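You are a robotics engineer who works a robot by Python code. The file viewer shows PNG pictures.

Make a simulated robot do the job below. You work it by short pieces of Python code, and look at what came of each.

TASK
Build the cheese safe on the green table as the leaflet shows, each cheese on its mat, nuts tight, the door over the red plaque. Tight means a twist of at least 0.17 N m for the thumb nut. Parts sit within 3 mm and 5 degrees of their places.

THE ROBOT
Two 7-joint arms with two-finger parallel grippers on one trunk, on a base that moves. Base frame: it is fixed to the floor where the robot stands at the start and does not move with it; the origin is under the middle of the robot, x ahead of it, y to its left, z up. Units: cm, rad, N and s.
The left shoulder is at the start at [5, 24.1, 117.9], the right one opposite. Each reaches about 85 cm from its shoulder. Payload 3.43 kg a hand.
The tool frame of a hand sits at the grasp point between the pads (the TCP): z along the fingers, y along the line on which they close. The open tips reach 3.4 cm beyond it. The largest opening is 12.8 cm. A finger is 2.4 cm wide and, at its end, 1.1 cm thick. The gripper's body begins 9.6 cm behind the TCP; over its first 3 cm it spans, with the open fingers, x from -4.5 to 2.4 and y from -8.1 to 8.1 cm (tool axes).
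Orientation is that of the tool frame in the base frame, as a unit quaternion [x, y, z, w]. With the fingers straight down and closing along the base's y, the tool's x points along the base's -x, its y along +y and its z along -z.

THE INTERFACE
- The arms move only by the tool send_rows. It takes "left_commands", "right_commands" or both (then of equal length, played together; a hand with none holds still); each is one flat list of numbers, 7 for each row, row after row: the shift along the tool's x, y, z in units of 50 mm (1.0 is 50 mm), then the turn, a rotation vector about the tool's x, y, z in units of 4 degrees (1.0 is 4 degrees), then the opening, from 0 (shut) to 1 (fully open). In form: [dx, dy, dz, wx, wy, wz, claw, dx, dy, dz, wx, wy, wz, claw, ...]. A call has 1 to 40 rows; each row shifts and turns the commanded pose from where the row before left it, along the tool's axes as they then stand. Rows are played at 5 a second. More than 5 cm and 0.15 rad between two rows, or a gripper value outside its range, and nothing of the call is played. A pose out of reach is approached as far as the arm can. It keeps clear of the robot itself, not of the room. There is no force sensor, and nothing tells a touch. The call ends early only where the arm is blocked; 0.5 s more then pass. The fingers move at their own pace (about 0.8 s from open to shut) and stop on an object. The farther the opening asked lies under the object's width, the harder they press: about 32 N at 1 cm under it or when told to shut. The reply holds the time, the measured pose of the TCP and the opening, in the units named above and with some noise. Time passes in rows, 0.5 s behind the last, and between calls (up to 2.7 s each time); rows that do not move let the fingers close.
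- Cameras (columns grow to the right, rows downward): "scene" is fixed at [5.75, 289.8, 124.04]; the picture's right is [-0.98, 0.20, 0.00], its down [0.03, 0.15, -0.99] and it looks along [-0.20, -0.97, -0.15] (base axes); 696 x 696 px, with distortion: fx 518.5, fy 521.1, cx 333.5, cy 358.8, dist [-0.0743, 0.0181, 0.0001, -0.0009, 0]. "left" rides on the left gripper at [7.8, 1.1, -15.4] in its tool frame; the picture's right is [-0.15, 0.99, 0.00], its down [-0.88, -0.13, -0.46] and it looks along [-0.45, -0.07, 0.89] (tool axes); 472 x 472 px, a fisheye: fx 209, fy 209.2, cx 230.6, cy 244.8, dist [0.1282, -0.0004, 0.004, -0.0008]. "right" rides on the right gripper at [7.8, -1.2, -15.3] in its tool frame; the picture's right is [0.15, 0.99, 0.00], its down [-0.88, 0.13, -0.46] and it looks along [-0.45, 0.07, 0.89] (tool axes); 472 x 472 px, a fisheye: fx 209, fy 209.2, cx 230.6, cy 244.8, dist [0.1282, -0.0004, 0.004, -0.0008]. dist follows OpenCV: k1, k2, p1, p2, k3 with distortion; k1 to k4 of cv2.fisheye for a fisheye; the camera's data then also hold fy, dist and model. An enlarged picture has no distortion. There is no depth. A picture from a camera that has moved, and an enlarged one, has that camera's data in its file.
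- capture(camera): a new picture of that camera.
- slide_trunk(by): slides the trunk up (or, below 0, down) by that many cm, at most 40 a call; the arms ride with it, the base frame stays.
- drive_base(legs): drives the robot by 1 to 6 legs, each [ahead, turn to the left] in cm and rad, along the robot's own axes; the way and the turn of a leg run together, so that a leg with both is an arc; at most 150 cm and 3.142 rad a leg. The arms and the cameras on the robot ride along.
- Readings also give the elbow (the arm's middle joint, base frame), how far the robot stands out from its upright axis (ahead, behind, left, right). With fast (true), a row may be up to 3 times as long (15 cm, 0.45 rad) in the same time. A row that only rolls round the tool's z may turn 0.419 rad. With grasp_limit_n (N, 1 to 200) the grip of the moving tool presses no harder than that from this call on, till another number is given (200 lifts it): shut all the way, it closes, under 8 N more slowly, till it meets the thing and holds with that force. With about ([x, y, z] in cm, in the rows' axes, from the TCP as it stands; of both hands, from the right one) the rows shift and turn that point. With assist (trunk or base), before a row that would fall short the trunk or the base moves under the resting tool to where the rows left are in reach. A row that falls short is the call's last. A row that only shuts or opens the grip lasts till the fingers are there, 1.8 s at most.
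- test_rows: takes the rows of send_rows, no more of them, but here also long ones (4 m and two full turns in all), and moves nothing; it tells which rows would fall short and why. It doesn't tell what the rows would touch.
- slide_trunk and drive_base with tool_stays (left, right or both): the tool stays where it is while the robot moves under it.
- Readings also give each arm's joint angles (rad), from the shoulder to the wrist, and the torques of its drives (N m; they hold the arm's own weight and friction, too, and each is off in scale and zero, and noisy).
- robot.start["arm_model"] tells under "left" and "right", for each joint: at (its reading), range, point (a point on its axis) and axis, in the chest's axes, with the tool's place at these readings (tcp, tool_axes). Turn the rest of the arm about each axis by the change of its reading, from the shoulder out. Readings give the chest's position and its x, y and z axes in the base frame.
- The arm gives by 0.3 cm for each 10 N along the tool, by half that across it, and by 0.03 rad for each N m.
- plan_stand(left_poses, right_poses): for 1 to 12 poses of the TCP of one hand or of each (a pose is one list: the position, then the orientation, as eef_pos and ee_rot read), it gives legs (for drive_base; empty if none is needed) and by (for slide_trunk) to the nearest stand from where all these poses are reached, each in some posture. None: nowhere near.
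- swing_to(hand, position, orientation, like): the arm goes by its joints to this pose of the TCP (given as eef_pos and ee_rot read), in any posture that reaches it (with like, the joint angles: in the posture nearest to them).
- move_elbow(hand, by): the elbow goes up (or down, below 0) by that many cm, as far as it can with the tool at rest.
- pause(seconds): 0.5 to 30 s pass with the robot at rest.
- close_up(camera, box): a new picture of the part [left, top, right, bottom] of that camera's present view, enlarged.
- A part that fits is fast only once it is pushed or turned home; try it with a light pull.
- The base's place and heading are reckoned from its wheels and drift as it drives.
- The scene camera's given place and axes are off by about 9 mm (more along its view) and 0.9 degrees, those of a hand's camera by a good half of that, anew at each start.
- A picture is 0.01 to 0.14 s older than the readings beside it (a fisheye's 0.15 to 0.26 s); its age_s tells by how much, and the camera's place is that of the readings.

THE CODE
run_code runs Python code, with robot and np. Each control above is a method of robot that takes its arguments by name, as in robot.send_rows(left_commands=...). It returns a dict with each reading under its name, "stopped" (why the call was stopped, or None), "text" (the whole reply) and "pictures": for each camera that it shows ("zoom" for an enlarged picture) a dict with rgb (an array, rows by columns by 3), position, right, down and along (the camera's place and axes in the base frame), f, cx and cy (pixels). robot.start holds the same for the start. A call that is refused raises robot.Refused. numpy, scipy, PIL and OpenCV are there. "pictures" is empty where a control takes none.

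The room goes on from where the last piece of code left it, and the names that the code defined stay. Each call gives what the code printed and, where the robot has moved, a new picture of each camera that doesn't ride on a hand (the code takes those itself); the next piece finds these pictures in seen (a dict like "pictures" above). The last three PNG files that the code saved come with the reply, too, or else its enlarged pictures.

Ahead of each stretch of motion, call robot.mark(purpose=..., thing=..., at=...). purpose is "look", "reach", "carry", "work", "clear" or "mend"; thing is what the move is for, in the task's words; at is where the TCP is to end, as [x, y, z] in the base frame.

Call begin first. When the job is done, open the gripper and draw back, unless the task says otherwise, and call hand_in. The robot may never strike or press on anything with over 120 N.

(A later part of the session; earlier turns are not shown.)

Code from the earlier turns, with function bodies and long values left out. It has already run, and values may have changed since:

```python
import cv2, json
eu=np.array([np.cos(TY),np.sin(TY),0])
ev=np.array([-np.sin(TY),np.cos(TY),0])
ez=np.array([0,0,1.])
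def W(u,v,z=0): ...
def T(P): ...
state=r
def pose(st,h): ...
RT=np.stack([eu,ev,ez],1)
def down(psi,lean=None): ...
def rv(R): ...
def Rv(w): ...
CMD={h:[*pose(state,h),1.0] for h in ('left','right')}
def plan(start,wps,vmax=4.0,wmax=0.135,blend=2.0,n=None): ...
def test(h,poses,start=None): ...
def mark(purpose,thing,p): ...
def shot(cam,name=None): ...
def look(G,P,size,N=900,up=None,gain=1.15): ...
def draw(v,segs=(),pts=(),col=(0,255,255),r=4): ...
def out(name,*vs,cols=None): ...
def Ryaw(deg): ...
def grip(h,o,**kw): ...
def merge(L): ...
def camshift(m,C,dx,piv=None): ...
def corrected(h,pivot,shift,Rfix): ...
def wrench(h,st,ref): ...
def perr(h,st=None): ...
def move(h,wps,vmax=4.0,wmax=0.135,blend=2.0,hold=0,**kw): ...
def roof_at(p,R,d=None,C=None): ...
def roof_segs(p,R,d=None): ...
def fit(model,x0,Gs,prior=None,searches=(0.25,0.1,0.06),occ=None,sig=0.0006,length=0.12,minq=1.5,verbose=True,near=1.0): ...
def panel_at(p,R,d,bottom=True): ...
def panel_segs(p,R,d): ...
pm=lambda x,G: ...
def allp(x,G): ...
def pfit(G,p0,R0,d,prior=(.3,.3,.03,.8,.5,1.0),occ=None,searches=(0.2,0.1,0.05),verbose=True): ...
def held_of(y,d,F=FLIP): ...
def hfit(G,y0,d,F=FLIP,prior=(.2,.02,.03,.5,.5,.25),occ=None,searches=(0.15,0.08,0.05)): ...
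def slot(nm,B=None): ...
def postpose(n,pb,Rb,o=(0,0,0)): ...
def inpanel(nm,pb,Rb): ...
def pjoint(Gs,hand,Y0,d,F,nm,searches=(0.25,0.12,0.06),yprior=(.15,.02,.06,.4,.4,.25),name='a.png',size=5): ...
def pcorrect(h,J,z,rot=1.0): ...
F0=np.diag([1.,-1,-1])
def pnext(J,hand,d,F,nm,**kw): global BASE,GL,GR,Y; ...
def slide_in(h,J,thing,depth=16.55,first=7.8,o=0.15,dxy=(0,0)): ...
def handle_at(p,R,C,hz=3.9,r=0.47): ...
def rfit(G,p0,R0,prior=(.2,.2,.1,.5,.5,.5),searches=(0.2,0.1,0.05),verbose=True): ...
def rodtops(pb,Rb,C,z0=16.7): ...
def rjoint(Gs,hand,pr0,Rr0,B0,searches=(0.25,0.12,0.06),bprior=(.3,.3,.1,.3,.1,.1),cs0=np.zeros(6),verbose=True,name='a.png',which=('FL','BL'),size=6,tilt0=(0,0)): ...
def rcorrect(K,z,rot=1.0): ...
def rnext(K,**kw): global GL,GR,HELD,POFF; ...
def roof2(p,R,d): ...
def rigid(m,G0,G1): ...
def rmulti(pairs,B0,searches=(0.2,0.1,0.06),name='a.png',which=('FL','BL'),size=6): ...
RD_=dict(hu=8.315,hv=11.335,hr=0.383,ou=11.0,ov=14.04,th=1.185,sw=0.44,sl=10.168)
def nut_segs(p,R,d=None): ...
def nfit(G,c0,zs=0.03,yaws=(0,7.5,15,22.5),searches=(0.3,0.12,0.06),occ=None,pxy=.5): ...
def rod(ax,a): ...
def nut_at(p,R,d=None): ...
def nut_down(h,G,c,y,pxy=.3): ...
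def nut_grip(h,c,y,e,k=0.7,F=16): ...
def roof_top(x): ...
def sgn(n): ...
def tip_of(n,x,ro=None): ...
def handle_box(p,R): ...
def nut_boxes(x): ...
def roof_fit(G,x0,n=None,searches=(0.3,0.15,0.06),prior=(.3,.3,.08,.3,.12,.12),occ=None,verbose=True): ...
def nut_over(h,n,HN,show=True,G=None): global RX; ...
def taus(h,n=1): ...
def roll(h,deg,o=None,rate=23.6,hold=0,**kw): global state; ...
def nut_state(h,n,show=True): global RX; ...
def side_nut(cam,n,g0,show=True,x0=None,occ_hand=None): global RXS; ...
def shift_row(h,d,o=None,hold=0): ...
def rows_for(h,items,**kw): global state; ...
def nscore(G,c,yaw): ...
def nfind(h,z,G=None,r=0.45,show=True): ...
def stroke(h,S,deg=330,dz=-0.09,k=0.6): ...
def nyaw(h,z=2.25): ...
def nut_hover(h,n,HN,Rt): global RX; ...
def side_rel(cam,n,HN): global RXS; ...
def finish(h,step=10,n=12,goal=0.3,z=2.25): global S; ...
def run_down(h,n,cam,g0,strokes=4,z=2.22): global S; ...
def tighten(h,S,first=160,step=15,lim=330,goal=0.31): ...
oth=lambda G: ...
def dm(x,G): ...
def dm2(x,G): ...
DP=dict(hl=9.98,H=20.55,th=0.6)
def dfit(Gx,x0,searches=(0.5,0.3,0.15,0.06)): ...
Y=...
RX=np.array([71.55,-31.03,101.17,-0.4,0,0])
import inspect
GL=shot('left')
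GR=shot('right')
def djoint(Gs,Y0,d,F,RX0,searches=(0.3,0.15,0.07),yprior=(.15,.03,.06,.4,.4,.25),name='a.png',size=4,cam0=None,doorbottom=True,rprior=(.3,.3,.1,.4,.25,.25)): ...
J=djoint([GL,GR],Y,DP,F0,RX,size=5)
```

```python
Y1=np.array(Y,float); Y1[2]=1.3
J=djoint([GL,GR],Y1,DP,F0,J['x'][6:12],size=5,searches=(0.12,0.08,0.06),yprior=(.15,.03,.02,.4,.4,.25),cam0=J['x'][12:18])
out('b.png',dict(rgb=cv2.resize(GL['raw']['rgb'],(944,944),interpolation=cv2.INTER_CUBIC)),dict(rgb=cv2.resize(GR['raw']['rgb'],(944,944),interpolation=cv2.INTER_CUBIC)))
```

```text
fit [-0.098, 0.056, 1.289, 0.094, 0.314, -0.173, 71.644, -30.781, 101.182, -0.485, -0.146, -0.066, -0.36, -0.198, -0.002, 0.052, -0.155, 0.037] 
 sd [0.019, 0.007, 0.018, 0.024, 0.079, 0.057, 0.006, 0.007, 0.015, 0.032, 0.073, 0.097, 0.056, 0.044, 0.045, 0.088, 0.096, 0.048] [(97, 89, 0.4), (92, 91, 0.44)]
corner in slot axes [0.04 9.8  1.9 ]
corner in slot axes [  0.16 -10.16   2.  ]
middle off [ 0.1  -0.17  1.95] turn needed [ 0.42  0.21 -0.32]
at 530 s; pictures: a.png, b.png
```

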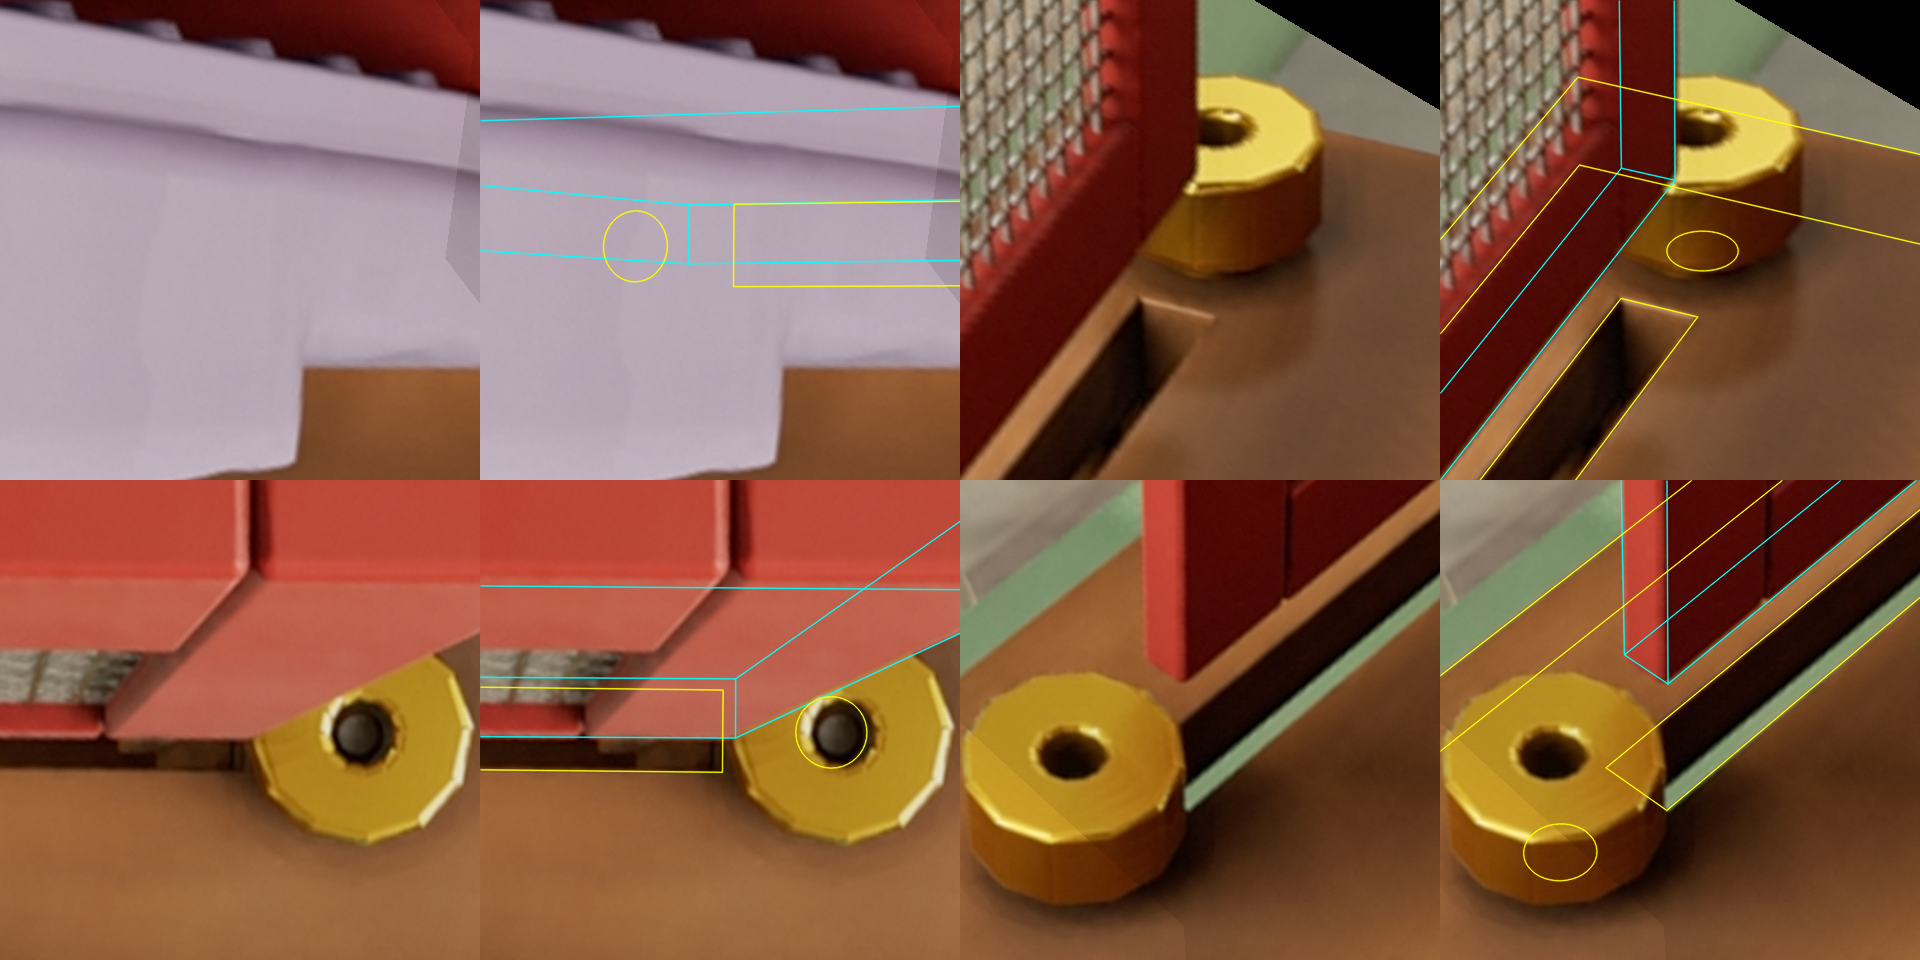

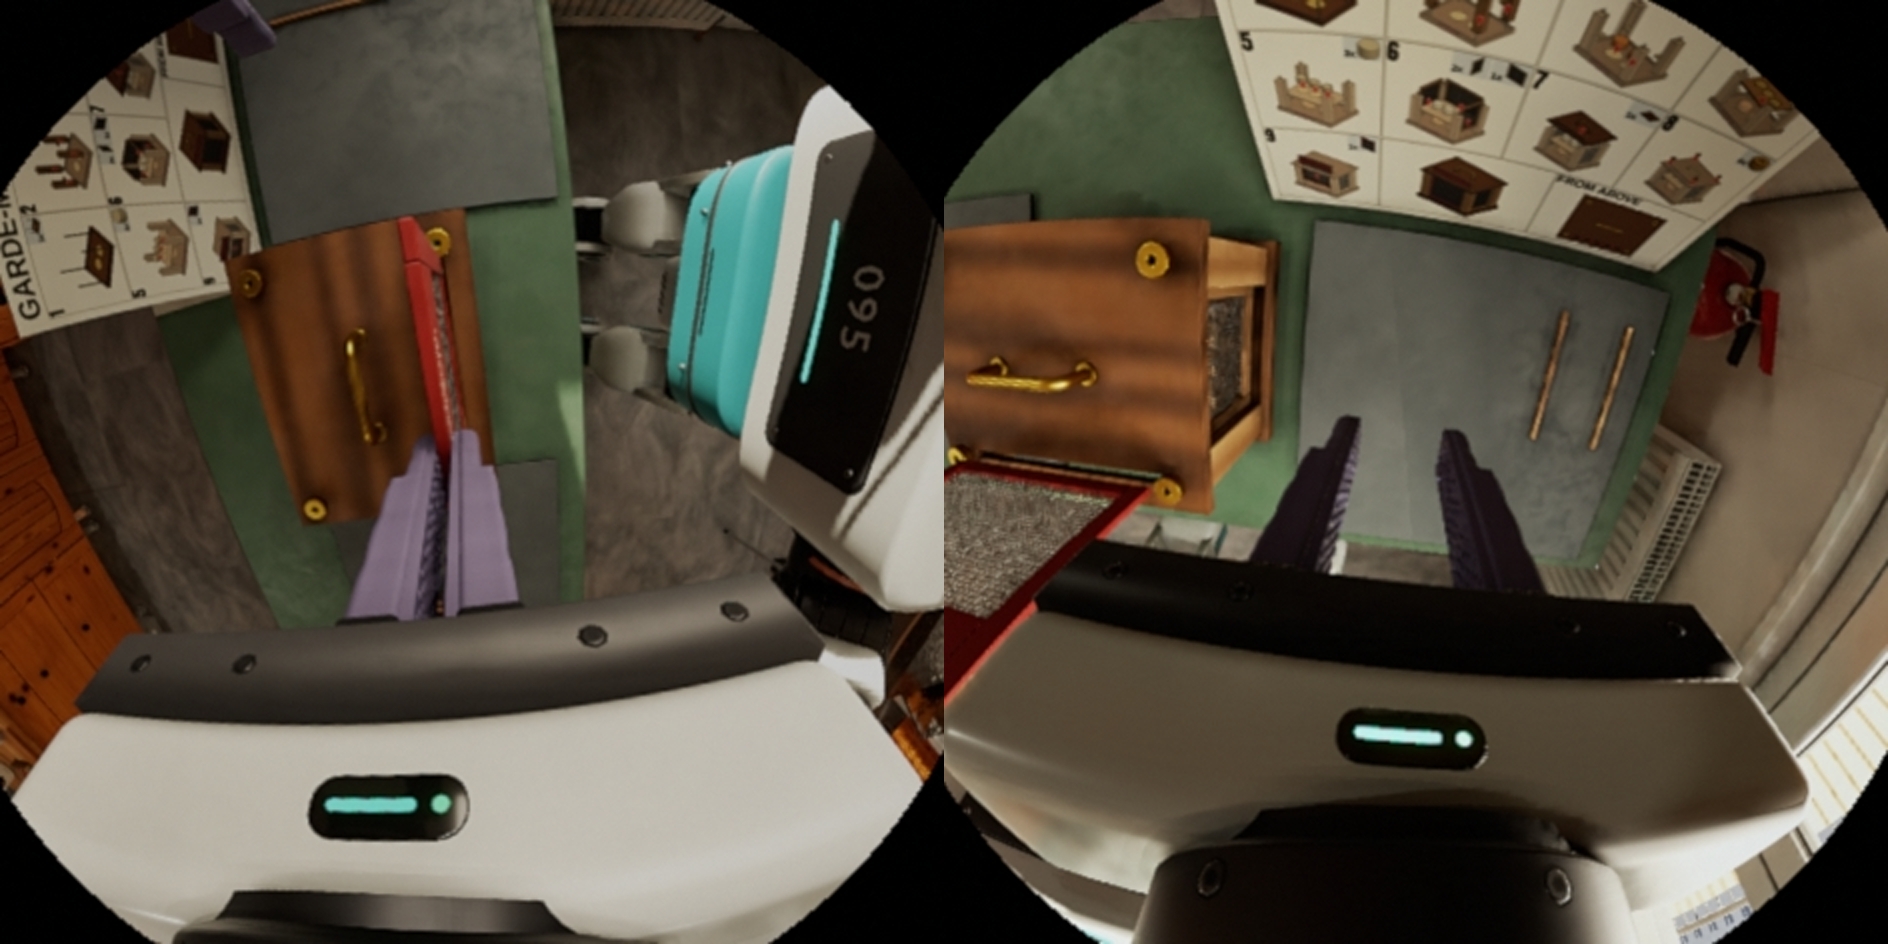

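```python
w=RT@np.radians([0.32,0.15,-0.30])
tgt=J['gm']+RT@[0.0,0.03,0]
p1,R1=corrected('left',J['pp'],tgt+[0,0,1.75]-J['pp'],Rv(w))
p2=p1-[0,0,1.5]
print(T(CMD['left'][0]),T(p1),T(p2))
mark('carry','door',p2-[0,0,17.9])
e0=perr('left'); ref=state
ok=move('left',[dict(p=p1,R=R1,n=2),dict(p=p2,R=R1,v=0.75)],blend=0.15,hold=2)
print(ok,perr('left')-e0,wrench('left',state,ref))
GL=shot('left'); GR=shot('right')
J2=djoint([GL,GR],J['x'][:6],DP,F0,J['x'][6:12],size=4,searches=(0.12,0.08,0.06),yprior=(.1,.03,.02,.3,.3,.2),cam0=J['x'][12:18])
```

```text
[ 63.22 -30.99 125.11] [ 63.18 -30.91 124.91] [ 63.18 -30.91 123.41]
t 531.5 rows 7 chest z 118.15
left T [ 63.29 -30.78 123.17] psi -90.7 open 0.5 | err [ 0.11  0.13 -0.24] deg [0.23 0.04 0.1 ] q [2.55, 0.387, -1.916, 1.571, -0.691, 1.682, -0.358] tau [10.06, 0.71, 4.01, -5.08, -0.05, 0.08, -0.03]
True [-0.09 -0.05 -0.12] (array([-2.  ,  3.55, -1.83]), array([-0.75, -0.55,  0.03]))
fit [-0.055, 0.046, 1.302, 0.122, 0.244, -0.196, 71.618, -30.854, 101.152, -0.438, -0.248, 0.352, -0.383, -0.179, -0.069, 0.17, -0.342, 0.01] 
 sd [0.012, 0.007, 0.018, 0.027, 0.08, 0.053, 0.006, 0.007, 0.015, 0.031, 0.072, 0.094, 0.056, 0.044, 0.045, 0.089, 0.094, 0.047] [(95, 89, 0.41), (83, 80, 0.34)]
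corner in slot axes [ 0.03 10.01  0.23]
corner in slot axes [-0.03 -9.95  0.11]
middle off [0.   0.03 0.17] turn needed [-0.1   0.12  0.17]
at 532 s; pictures: scene, a.png
```

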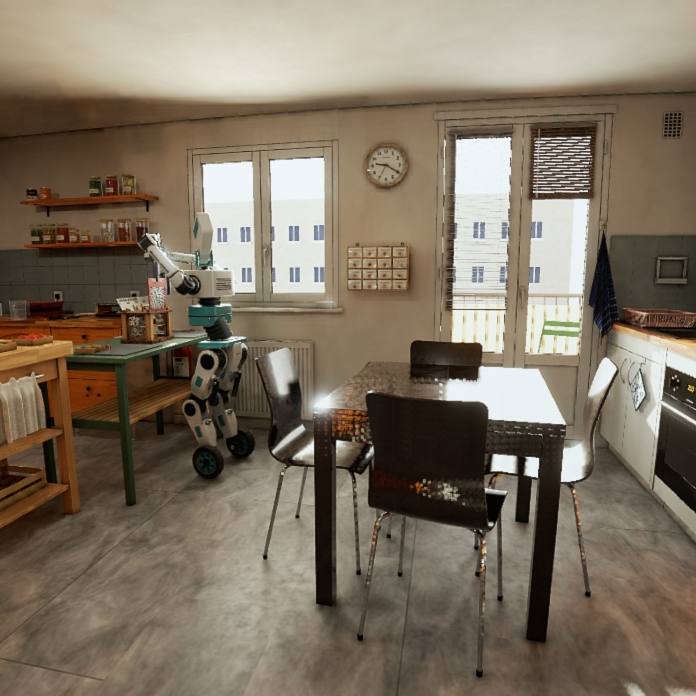

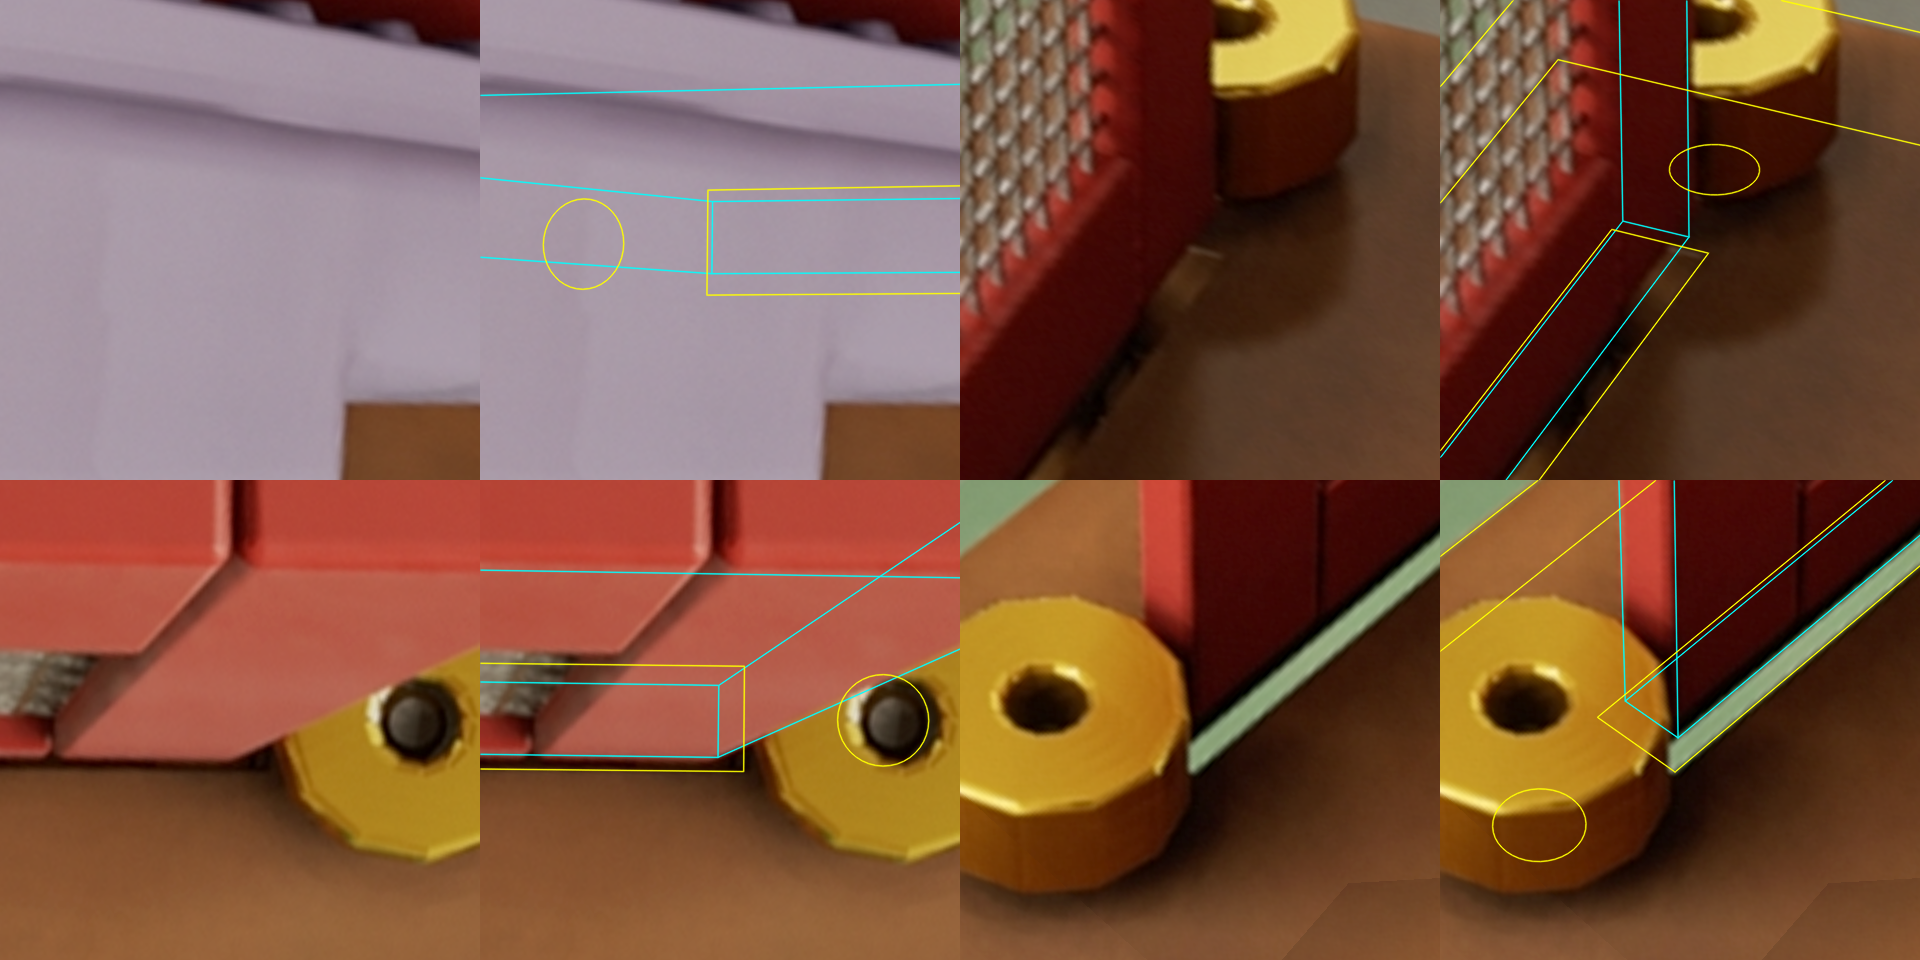

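```python
w=RT@np.radians([0.0,0.0,0.12])
p3,R3=corrected('left',J2['pp'],RT@[0.02,0,0],Rv(w))
e0=perr('left'); ref=state; Z0=CMD['left'][0][2]; ZM0=pose(state,'left')[0][2]
ok=move('left',[dict(p=p3-[0,0,0.6],R=R3,n=2),dict(p=p3-[0,0,1.9],R=R3,v=0.45)],blend=0.2,hold=2)
print(ok,'lag',perr('left')-e0,wrench('left',state,ref))
GL=shot('left'); GR=shot('right')
J3=djoint([GL,GR],J2['x'][:6],DP,F0,J2['x'][6:12],size=5,searches=(0.12,0.08,0.06),yprior=(.1,.03,.05,.3,.3,.2),cam0=J2['x'][12:18],doorbottom=False)
```

```text
t 533.2 rows 8 chest z 118.15
left T [ 63.23 -30.79 121.49] psi -90.7 open 0.5 | err [ 0.04  0.12 -0.02] deg [ 0.07  0.01 -0.02] q [2.531, 0.403, -1.923, 1.628, -0.71, 1.635, -0.337] tau [10.23, 0.48, 4.01, -4.6, -0.16, 0.19, -0.01]
True lag [-0.08 -0.01  0.22] (array([ 1.43, -0.58,  0.93]), array([-0.02,  0.41, -0.03]))
fit [-0.055, 0.051, 1.315, 0.235, 0.459, -0.249, 71.54, -30.816, 101.227, -0.47, -0.153, 0.115, -0.313, -0.255, -0.119, 0.167, -0.272, 0.0] 
 sd [0.014, 0.009, 0.048, 0.085, 0.156, 0.058, 0.005, 0.009, 0.024, 0.034, 0.076, 0.129, 0.061, 0.048, 0.053, 0.098, 0.107, 0.055] [(81, 72, 0.41), (68, 66, 0.59)]
corner in slot axes [ 0.03  9.88 -1.64]
corner in slot axes [  0.01 -10.09  -1.64]
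middle off [ 0.02 -0.11 -1.64] turn needed [0.17 0.18 0.05]
at 533 s; pictures: scene, a.png
```

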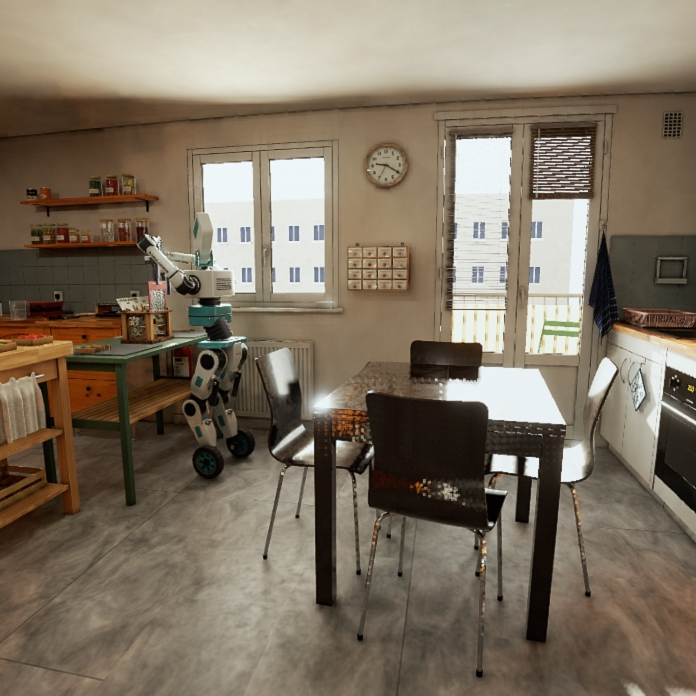

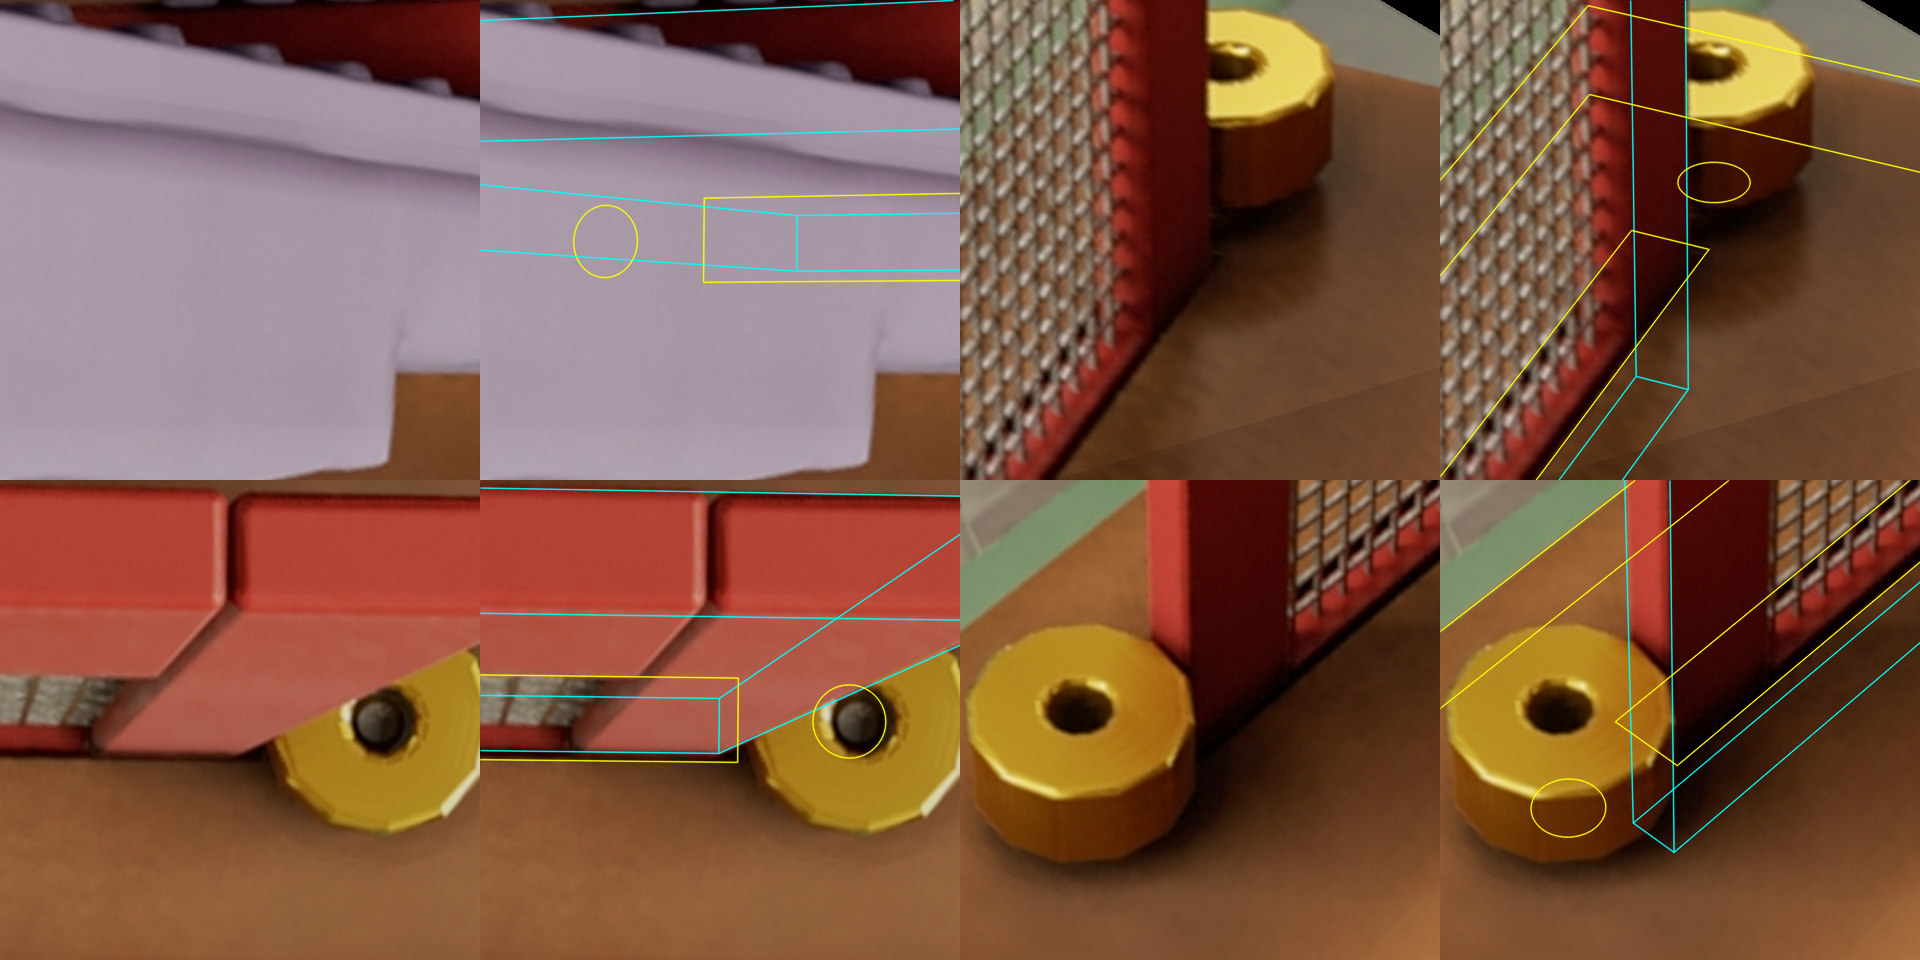

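```python
e0=perr('left'); ref=state; pS=CMD['left'][0]+RT@[0.0,0.05,0]
mark('carry','door',pS-[0,0,16.2])
ok=move('left',[dict(p=pS-[0,0,0.9],n=1),dict(p=pS-[0,0,7.5],v=1.35)],blend=0.6)
lag=perr('left')-e0; Fw=wrench('left',state,ref); print(ok,'lag',lag,Fw)
if ok and lag[2]<0.25 and np.abs(lag[:2]).max()<0.3 and np.linalg.norm(Fw[0])<12:
    ok=move('left',[dict(p=pS-[0,0,14.9],v=1.5),dict(p=pS-[0,0,15.7],v=0.8)],blend=0.8,hold=1)
    lag=perr('left')-e0; Fw=wrench('left',state,ref); print(ok,'lag',lag,Fw)
GL=shot('left'); GR=shot('right')
out('b.png',dict(rgb=cv2.resize(GL['raw']['rgb'],(944,944),interpolation=cv2.INTER_CUBIC)),dict(rgb=cv2.resize(GR['raw']['rgb'],(944,944),interpolation=cv2.INTER_CUBIC)))
```

```text
t 535.1 rows 7 chest z 118.15
left T [ 63.16 -30.8  113.83] psi -90.7 open 0.5 | err [-0.04  0.06 -0.18] deg [ 0.   -0.09 -0.02] q [2.463, 0.435, -1.995, 1.817, -0.796, 1.44, -0.274] tau [9.9, 0.39, 3.87, -3.95, -0.23, 0.31, -0.07]
True lag [-0.07 -0.06 -0.16] (array([ 1.16, -1.14,  1.59]), array([0.18, 0.27, 0.1 ]))
t 536.7 rows 8 chest z 118.26
left T [ 63.23 -30.91 105.75] psi -90.7 open 0.5 | err [ 0.03 -0.05 -0.06] deg [ 0.   -0.09 -0.02] q [2.358, 0.426, -2.084, 1.953, -0.934, 1.241, -0.195] tau [10.78, 0.11, 4.52, -3.7, 0.02, 0.39, -0.11]
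True lag [-0.   -0.17 -0.04] (array([ 3.5 , -0.87, -1.06]), array([0.  , 0.61, 0.07]))
at 537 s; pictures: scene, b.png
```

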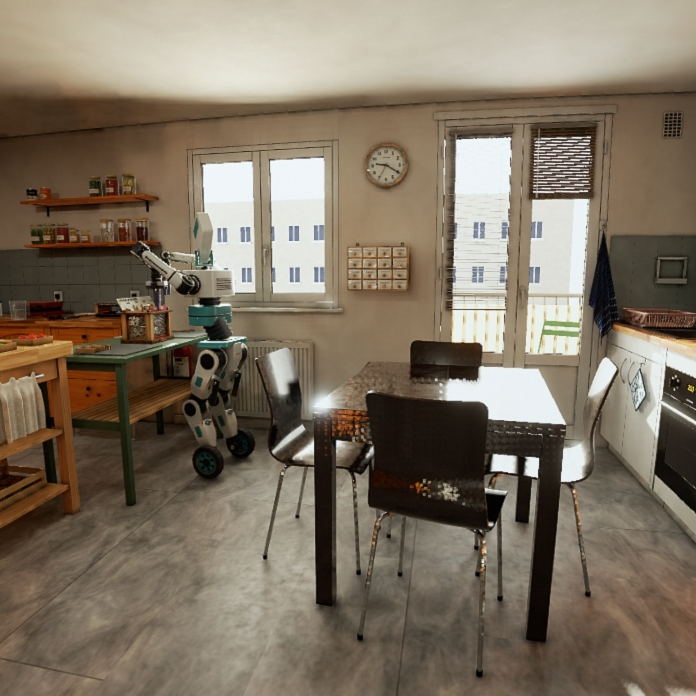

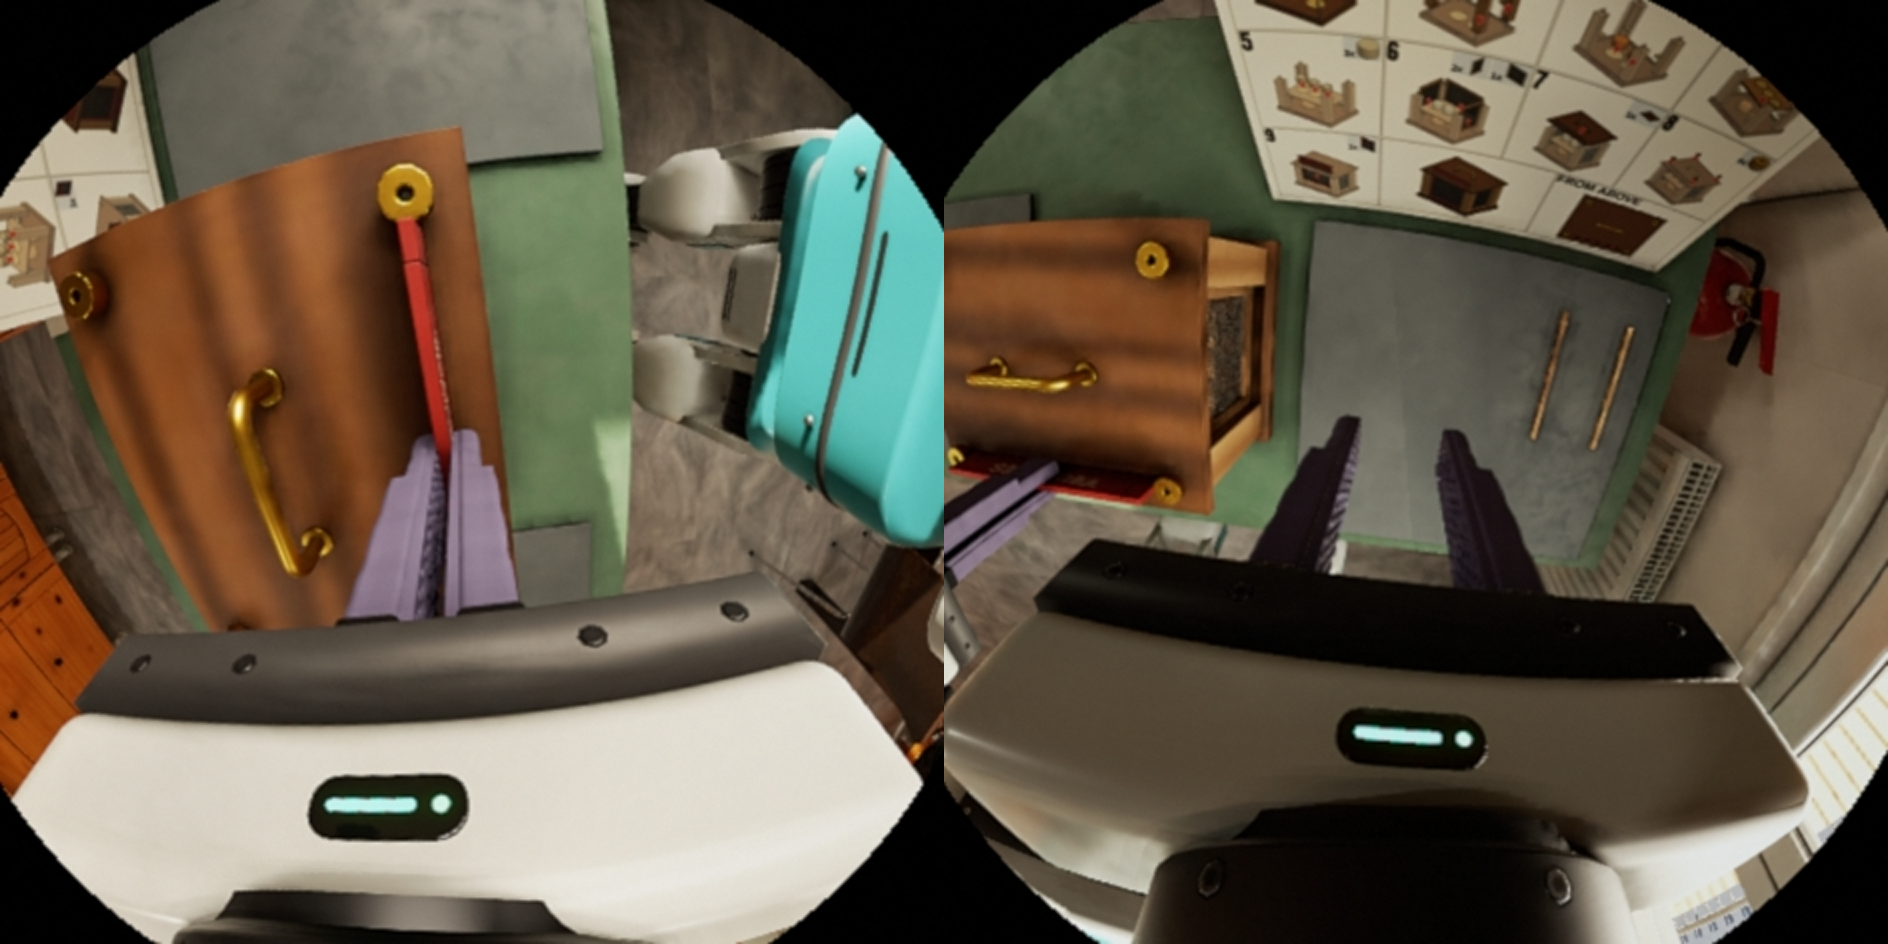

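```python
e1=perr('left'); ref1=state
ok=move('left',[dict(p=pS-[0,0,16.4],n=2)],hold=1)
lag=perr('left')-e1; Fw=wrench('left',state,ref1); print(ok,'lag',lag,Fw)
GL=shot('left'); GR=shot('right')
J4=djoint([GL,GR],J2['x'][:6],DP,F0,J3['x'][6:12],size=5,searches=(0.2,0.1,0.06),yprior=(.1,.03,.05,.3,.3,.2),cam0=J2['x'][12:18],doorbottom=False)
print('door top over roof',(J4['pp']+J4['Rp']@[0,0,DP['H']]-J4['gm'])[2])
```

```text
t 537.8 rows 5 chest z 118.26
left T [ 63.21 -30.76 105.28] psi -90.7 open 0.5 | err [0.01 0.1  0.17] deg [-0.22 -0.21 -0.02] q [2.351, 0.428, -2.089, 1.96, -0.942, 1.23, -0.192] tau [8.32, -0.16, 3.38, -2.16, -0.05, -0.37, -0.05]
True lag [-0.02  0.15  0.23] (array([ 2.03, -1.34,  8.86]), array([1.15, 0.61, 0.01]))
fit [-0.008, 0.01, 1.345, 0.403, 0.115, -0.175, 71.628, -30.781, 101.178, -0.491, -0.123, -0.014, -0.318, -0.171, -0.051, 0.141, -0.18, 0.023] 
 sd [0.023, 0.007, 0.026, 0.145, 0.119, 0.059, 0.004, 0.009, 0.016, 0.032, 0.06, 0.086, 0.062, 0.041, 0.043, 0.084, 0.106, 0.05] [(55, 48, 0.39), (97, 93, 0.48)]
corner in slot axes [  0.13   9.94 -17.71]
corner in slot axes [  0.1  -10.03 -17.7 ]
middle off [  0.12  -0.08 -17.71] turn needed [0.15 0.52 0.08]
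door top over roof 2.840037380928237
at 538 s; pictures: scene, a.png
```

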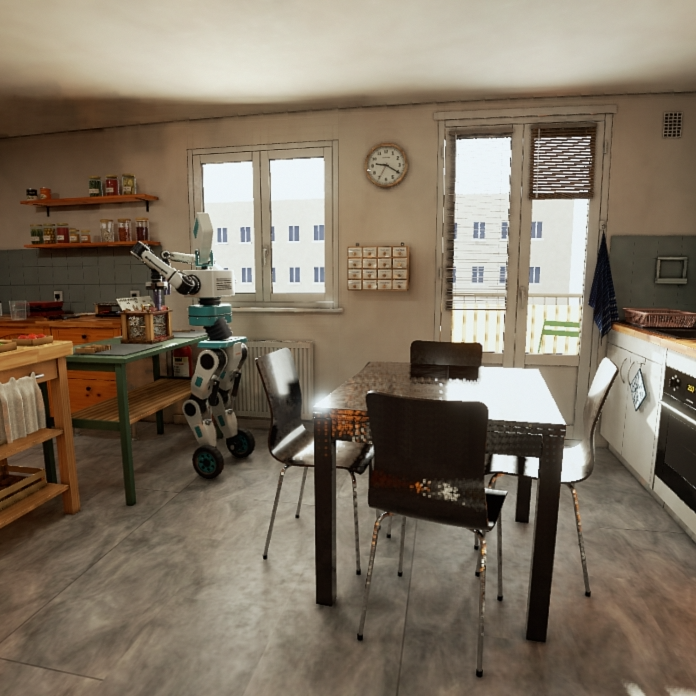

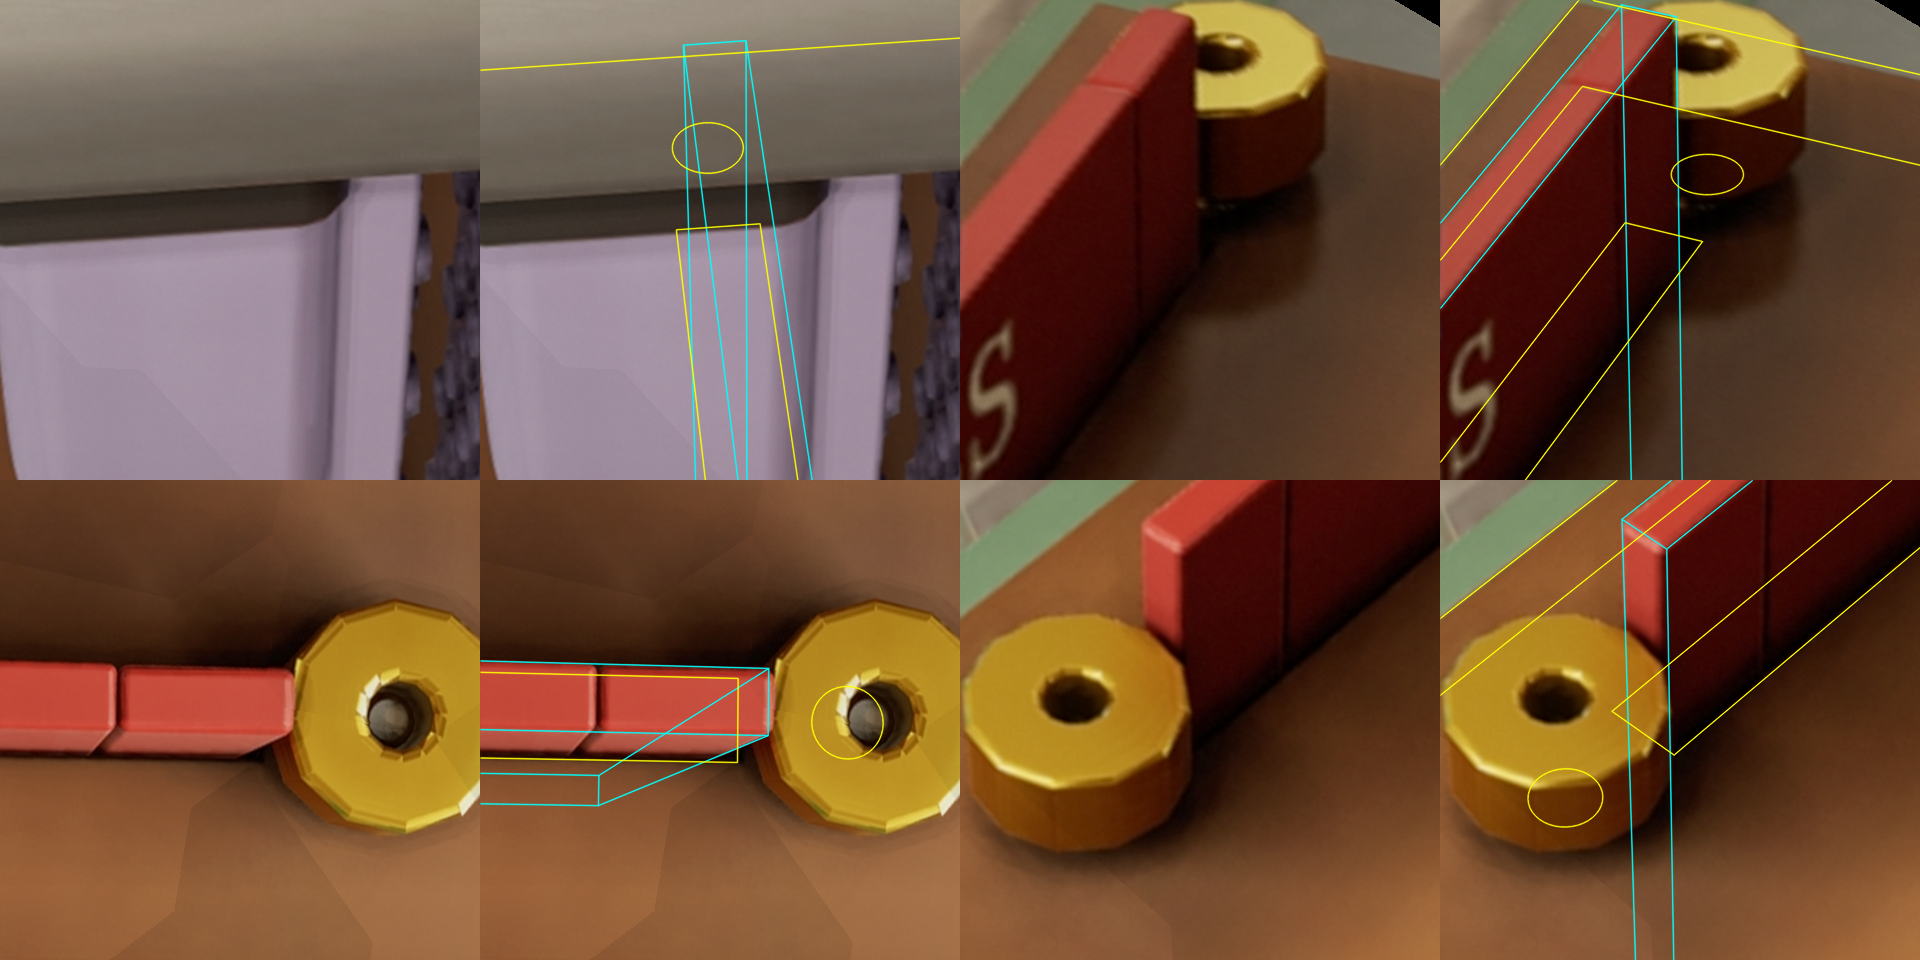

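```python
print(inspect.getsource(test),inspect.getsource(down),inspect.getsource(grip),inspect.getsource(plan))
pc,Rc,oc=CMD['left']
for (u,v,z,ps_) in [(52,-10,112,269.3),(52,-10,112,235),(50,-8,110,269.3)]:
    wps=[dict(p=pc+[0,0,5.5],o=0.2,v=3),dict(p=W(u,v,z),R=down(ps_),o=0.3)]
    print((u,v,z,ps_)); print(test('left',wps))
print(T(state['chest_position']) if 'chest_position' in state else [k for k in state.keys()])
```

```text
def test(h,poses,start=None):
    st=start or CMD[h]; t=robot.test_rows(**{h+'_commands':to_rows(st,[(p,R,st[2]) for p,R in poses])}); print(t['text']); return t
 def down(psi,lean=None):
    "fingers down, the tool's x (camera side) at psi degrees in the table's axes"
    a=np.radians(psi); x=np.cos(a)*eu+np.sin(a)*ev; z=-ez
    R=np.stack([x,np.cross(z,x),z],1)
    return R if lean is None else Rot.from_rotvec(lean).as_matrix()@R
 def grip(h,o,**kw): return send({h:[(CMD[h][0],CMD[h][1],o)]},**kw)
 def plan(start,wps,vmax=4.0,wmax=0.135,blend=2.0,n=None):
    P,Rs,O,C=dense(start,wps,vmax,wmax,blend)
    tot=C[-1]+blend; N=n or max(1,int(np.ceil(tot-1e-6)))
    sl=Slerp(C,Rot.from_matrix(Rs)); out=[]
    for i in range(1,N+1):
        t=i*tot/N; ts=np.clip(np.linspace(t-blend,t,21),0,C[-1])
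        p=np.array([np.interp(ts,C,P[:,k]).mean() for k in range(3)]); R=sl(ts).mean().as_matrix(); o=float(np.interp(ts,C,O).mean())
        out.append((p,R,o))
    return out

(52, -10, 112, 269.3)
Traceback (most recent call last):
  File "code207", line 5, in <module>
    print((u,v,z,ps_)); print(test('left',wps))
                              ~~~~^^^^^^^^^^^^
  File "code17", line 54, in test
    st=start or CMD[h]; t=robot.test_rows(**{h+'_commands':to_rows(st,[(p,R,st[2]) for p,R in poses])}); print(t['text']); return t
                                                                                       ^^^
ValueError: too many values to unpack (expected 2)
at 538 s; pictures: none, as the robot has not moved
```

```python
for (u,v,z,ps_) in [(52,-10,112,269.3),(52,-10,112,235),(50,-8,110,269.3)]:
    print((u,v,z,ps_)); _=test('left',[(pc+[0,0,5.5],Rc),(W(u,v,z),down(ps_))])
print([k for k in state.keys()])
```

```text
(52, -10, 112, 269.3)
every row is in reach
(52, -10, 112, 235)
every row is in reach
(50, -8, 110, 269.3)
every row is in reach
['stopped', 'text', 'clock', 'left_eef_pos', 'left_ee_rot', 'left_opening', 'left_joint angles', 'left_joint torques', 'left_elbow', 'right_eef_pos', 'right_ee_rot', 'right_opening', 'right_joint angles', 'right_joint torques', 'right_elbow', "left joints allow a turn about the tool's z of", 'trunk travel left (down, up)', 'robot x, y, heading', 'stands out', 'chest position', 'chest axes', 'pictures']
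at 538 s; pictures: scene
```

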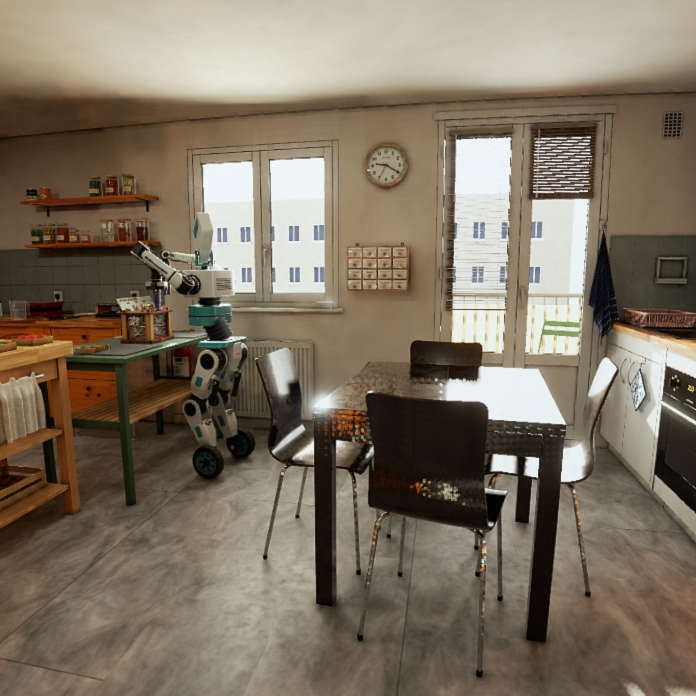

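```python
pe=W(50,-9,111)
mark('clear','door',pe)
grip('left',0.2)
print('open',state['left_opening'])
if state['left_opening']>2.0:
    ok=move('left',[dict(p=pc+[0,0,6],o=0.2,v=3),dict(p=pe,R=down(245),o=0.3)],blend=1.5,hold=1)
GL=shot('left'); GR=shot('right'); GS=shot('scene')
out('b.png',dict(rgb=cv2.resize(GL['raw']['rgb'],(944,944),interpolation=cv2.INTER_CUBIC)),dict(rgb=cv2.resize(GR['raw']['rgb'],(944,944),interpolation=cv2.INTER_CUBIC)))
out('a.png',look(GL,W(66,-31,92),42,N=900,up=ez),look(GS,W(71.5,-31,93),42,N=900))
```

```text
t 538.8 rows 1 chest z 118.24
left T [ 63.07 -30.8  105.04] psi -90.6 open 2.51 | err [-0.12  0.05 -0.07] deg [-0.03  0.07  0.14] q [2.347, 0.424, -2.093, 1.962, -0.946, 1.227, -0.188] tau [10.98, 0.74, 4.36, -3.44, -0.13, 0.05, -0.02]
open 2.51
t 541.1 rows 11 chest z 118.27
left T [ 49.93  -8.88 110.98] psi -115.2 open 3.78 | err [-0.07  0.12 -0.02] deg [-0.24  0.08 -0.17] q [2.691, 1.384, -1.908, 2.496, -0.82, 1.855, -0.658] tau [3.75, -6.78, 2.52, -3.97, -0.04, 0.07, 0.02]
at 541 s; pictures: scene, b.png, a.png
```

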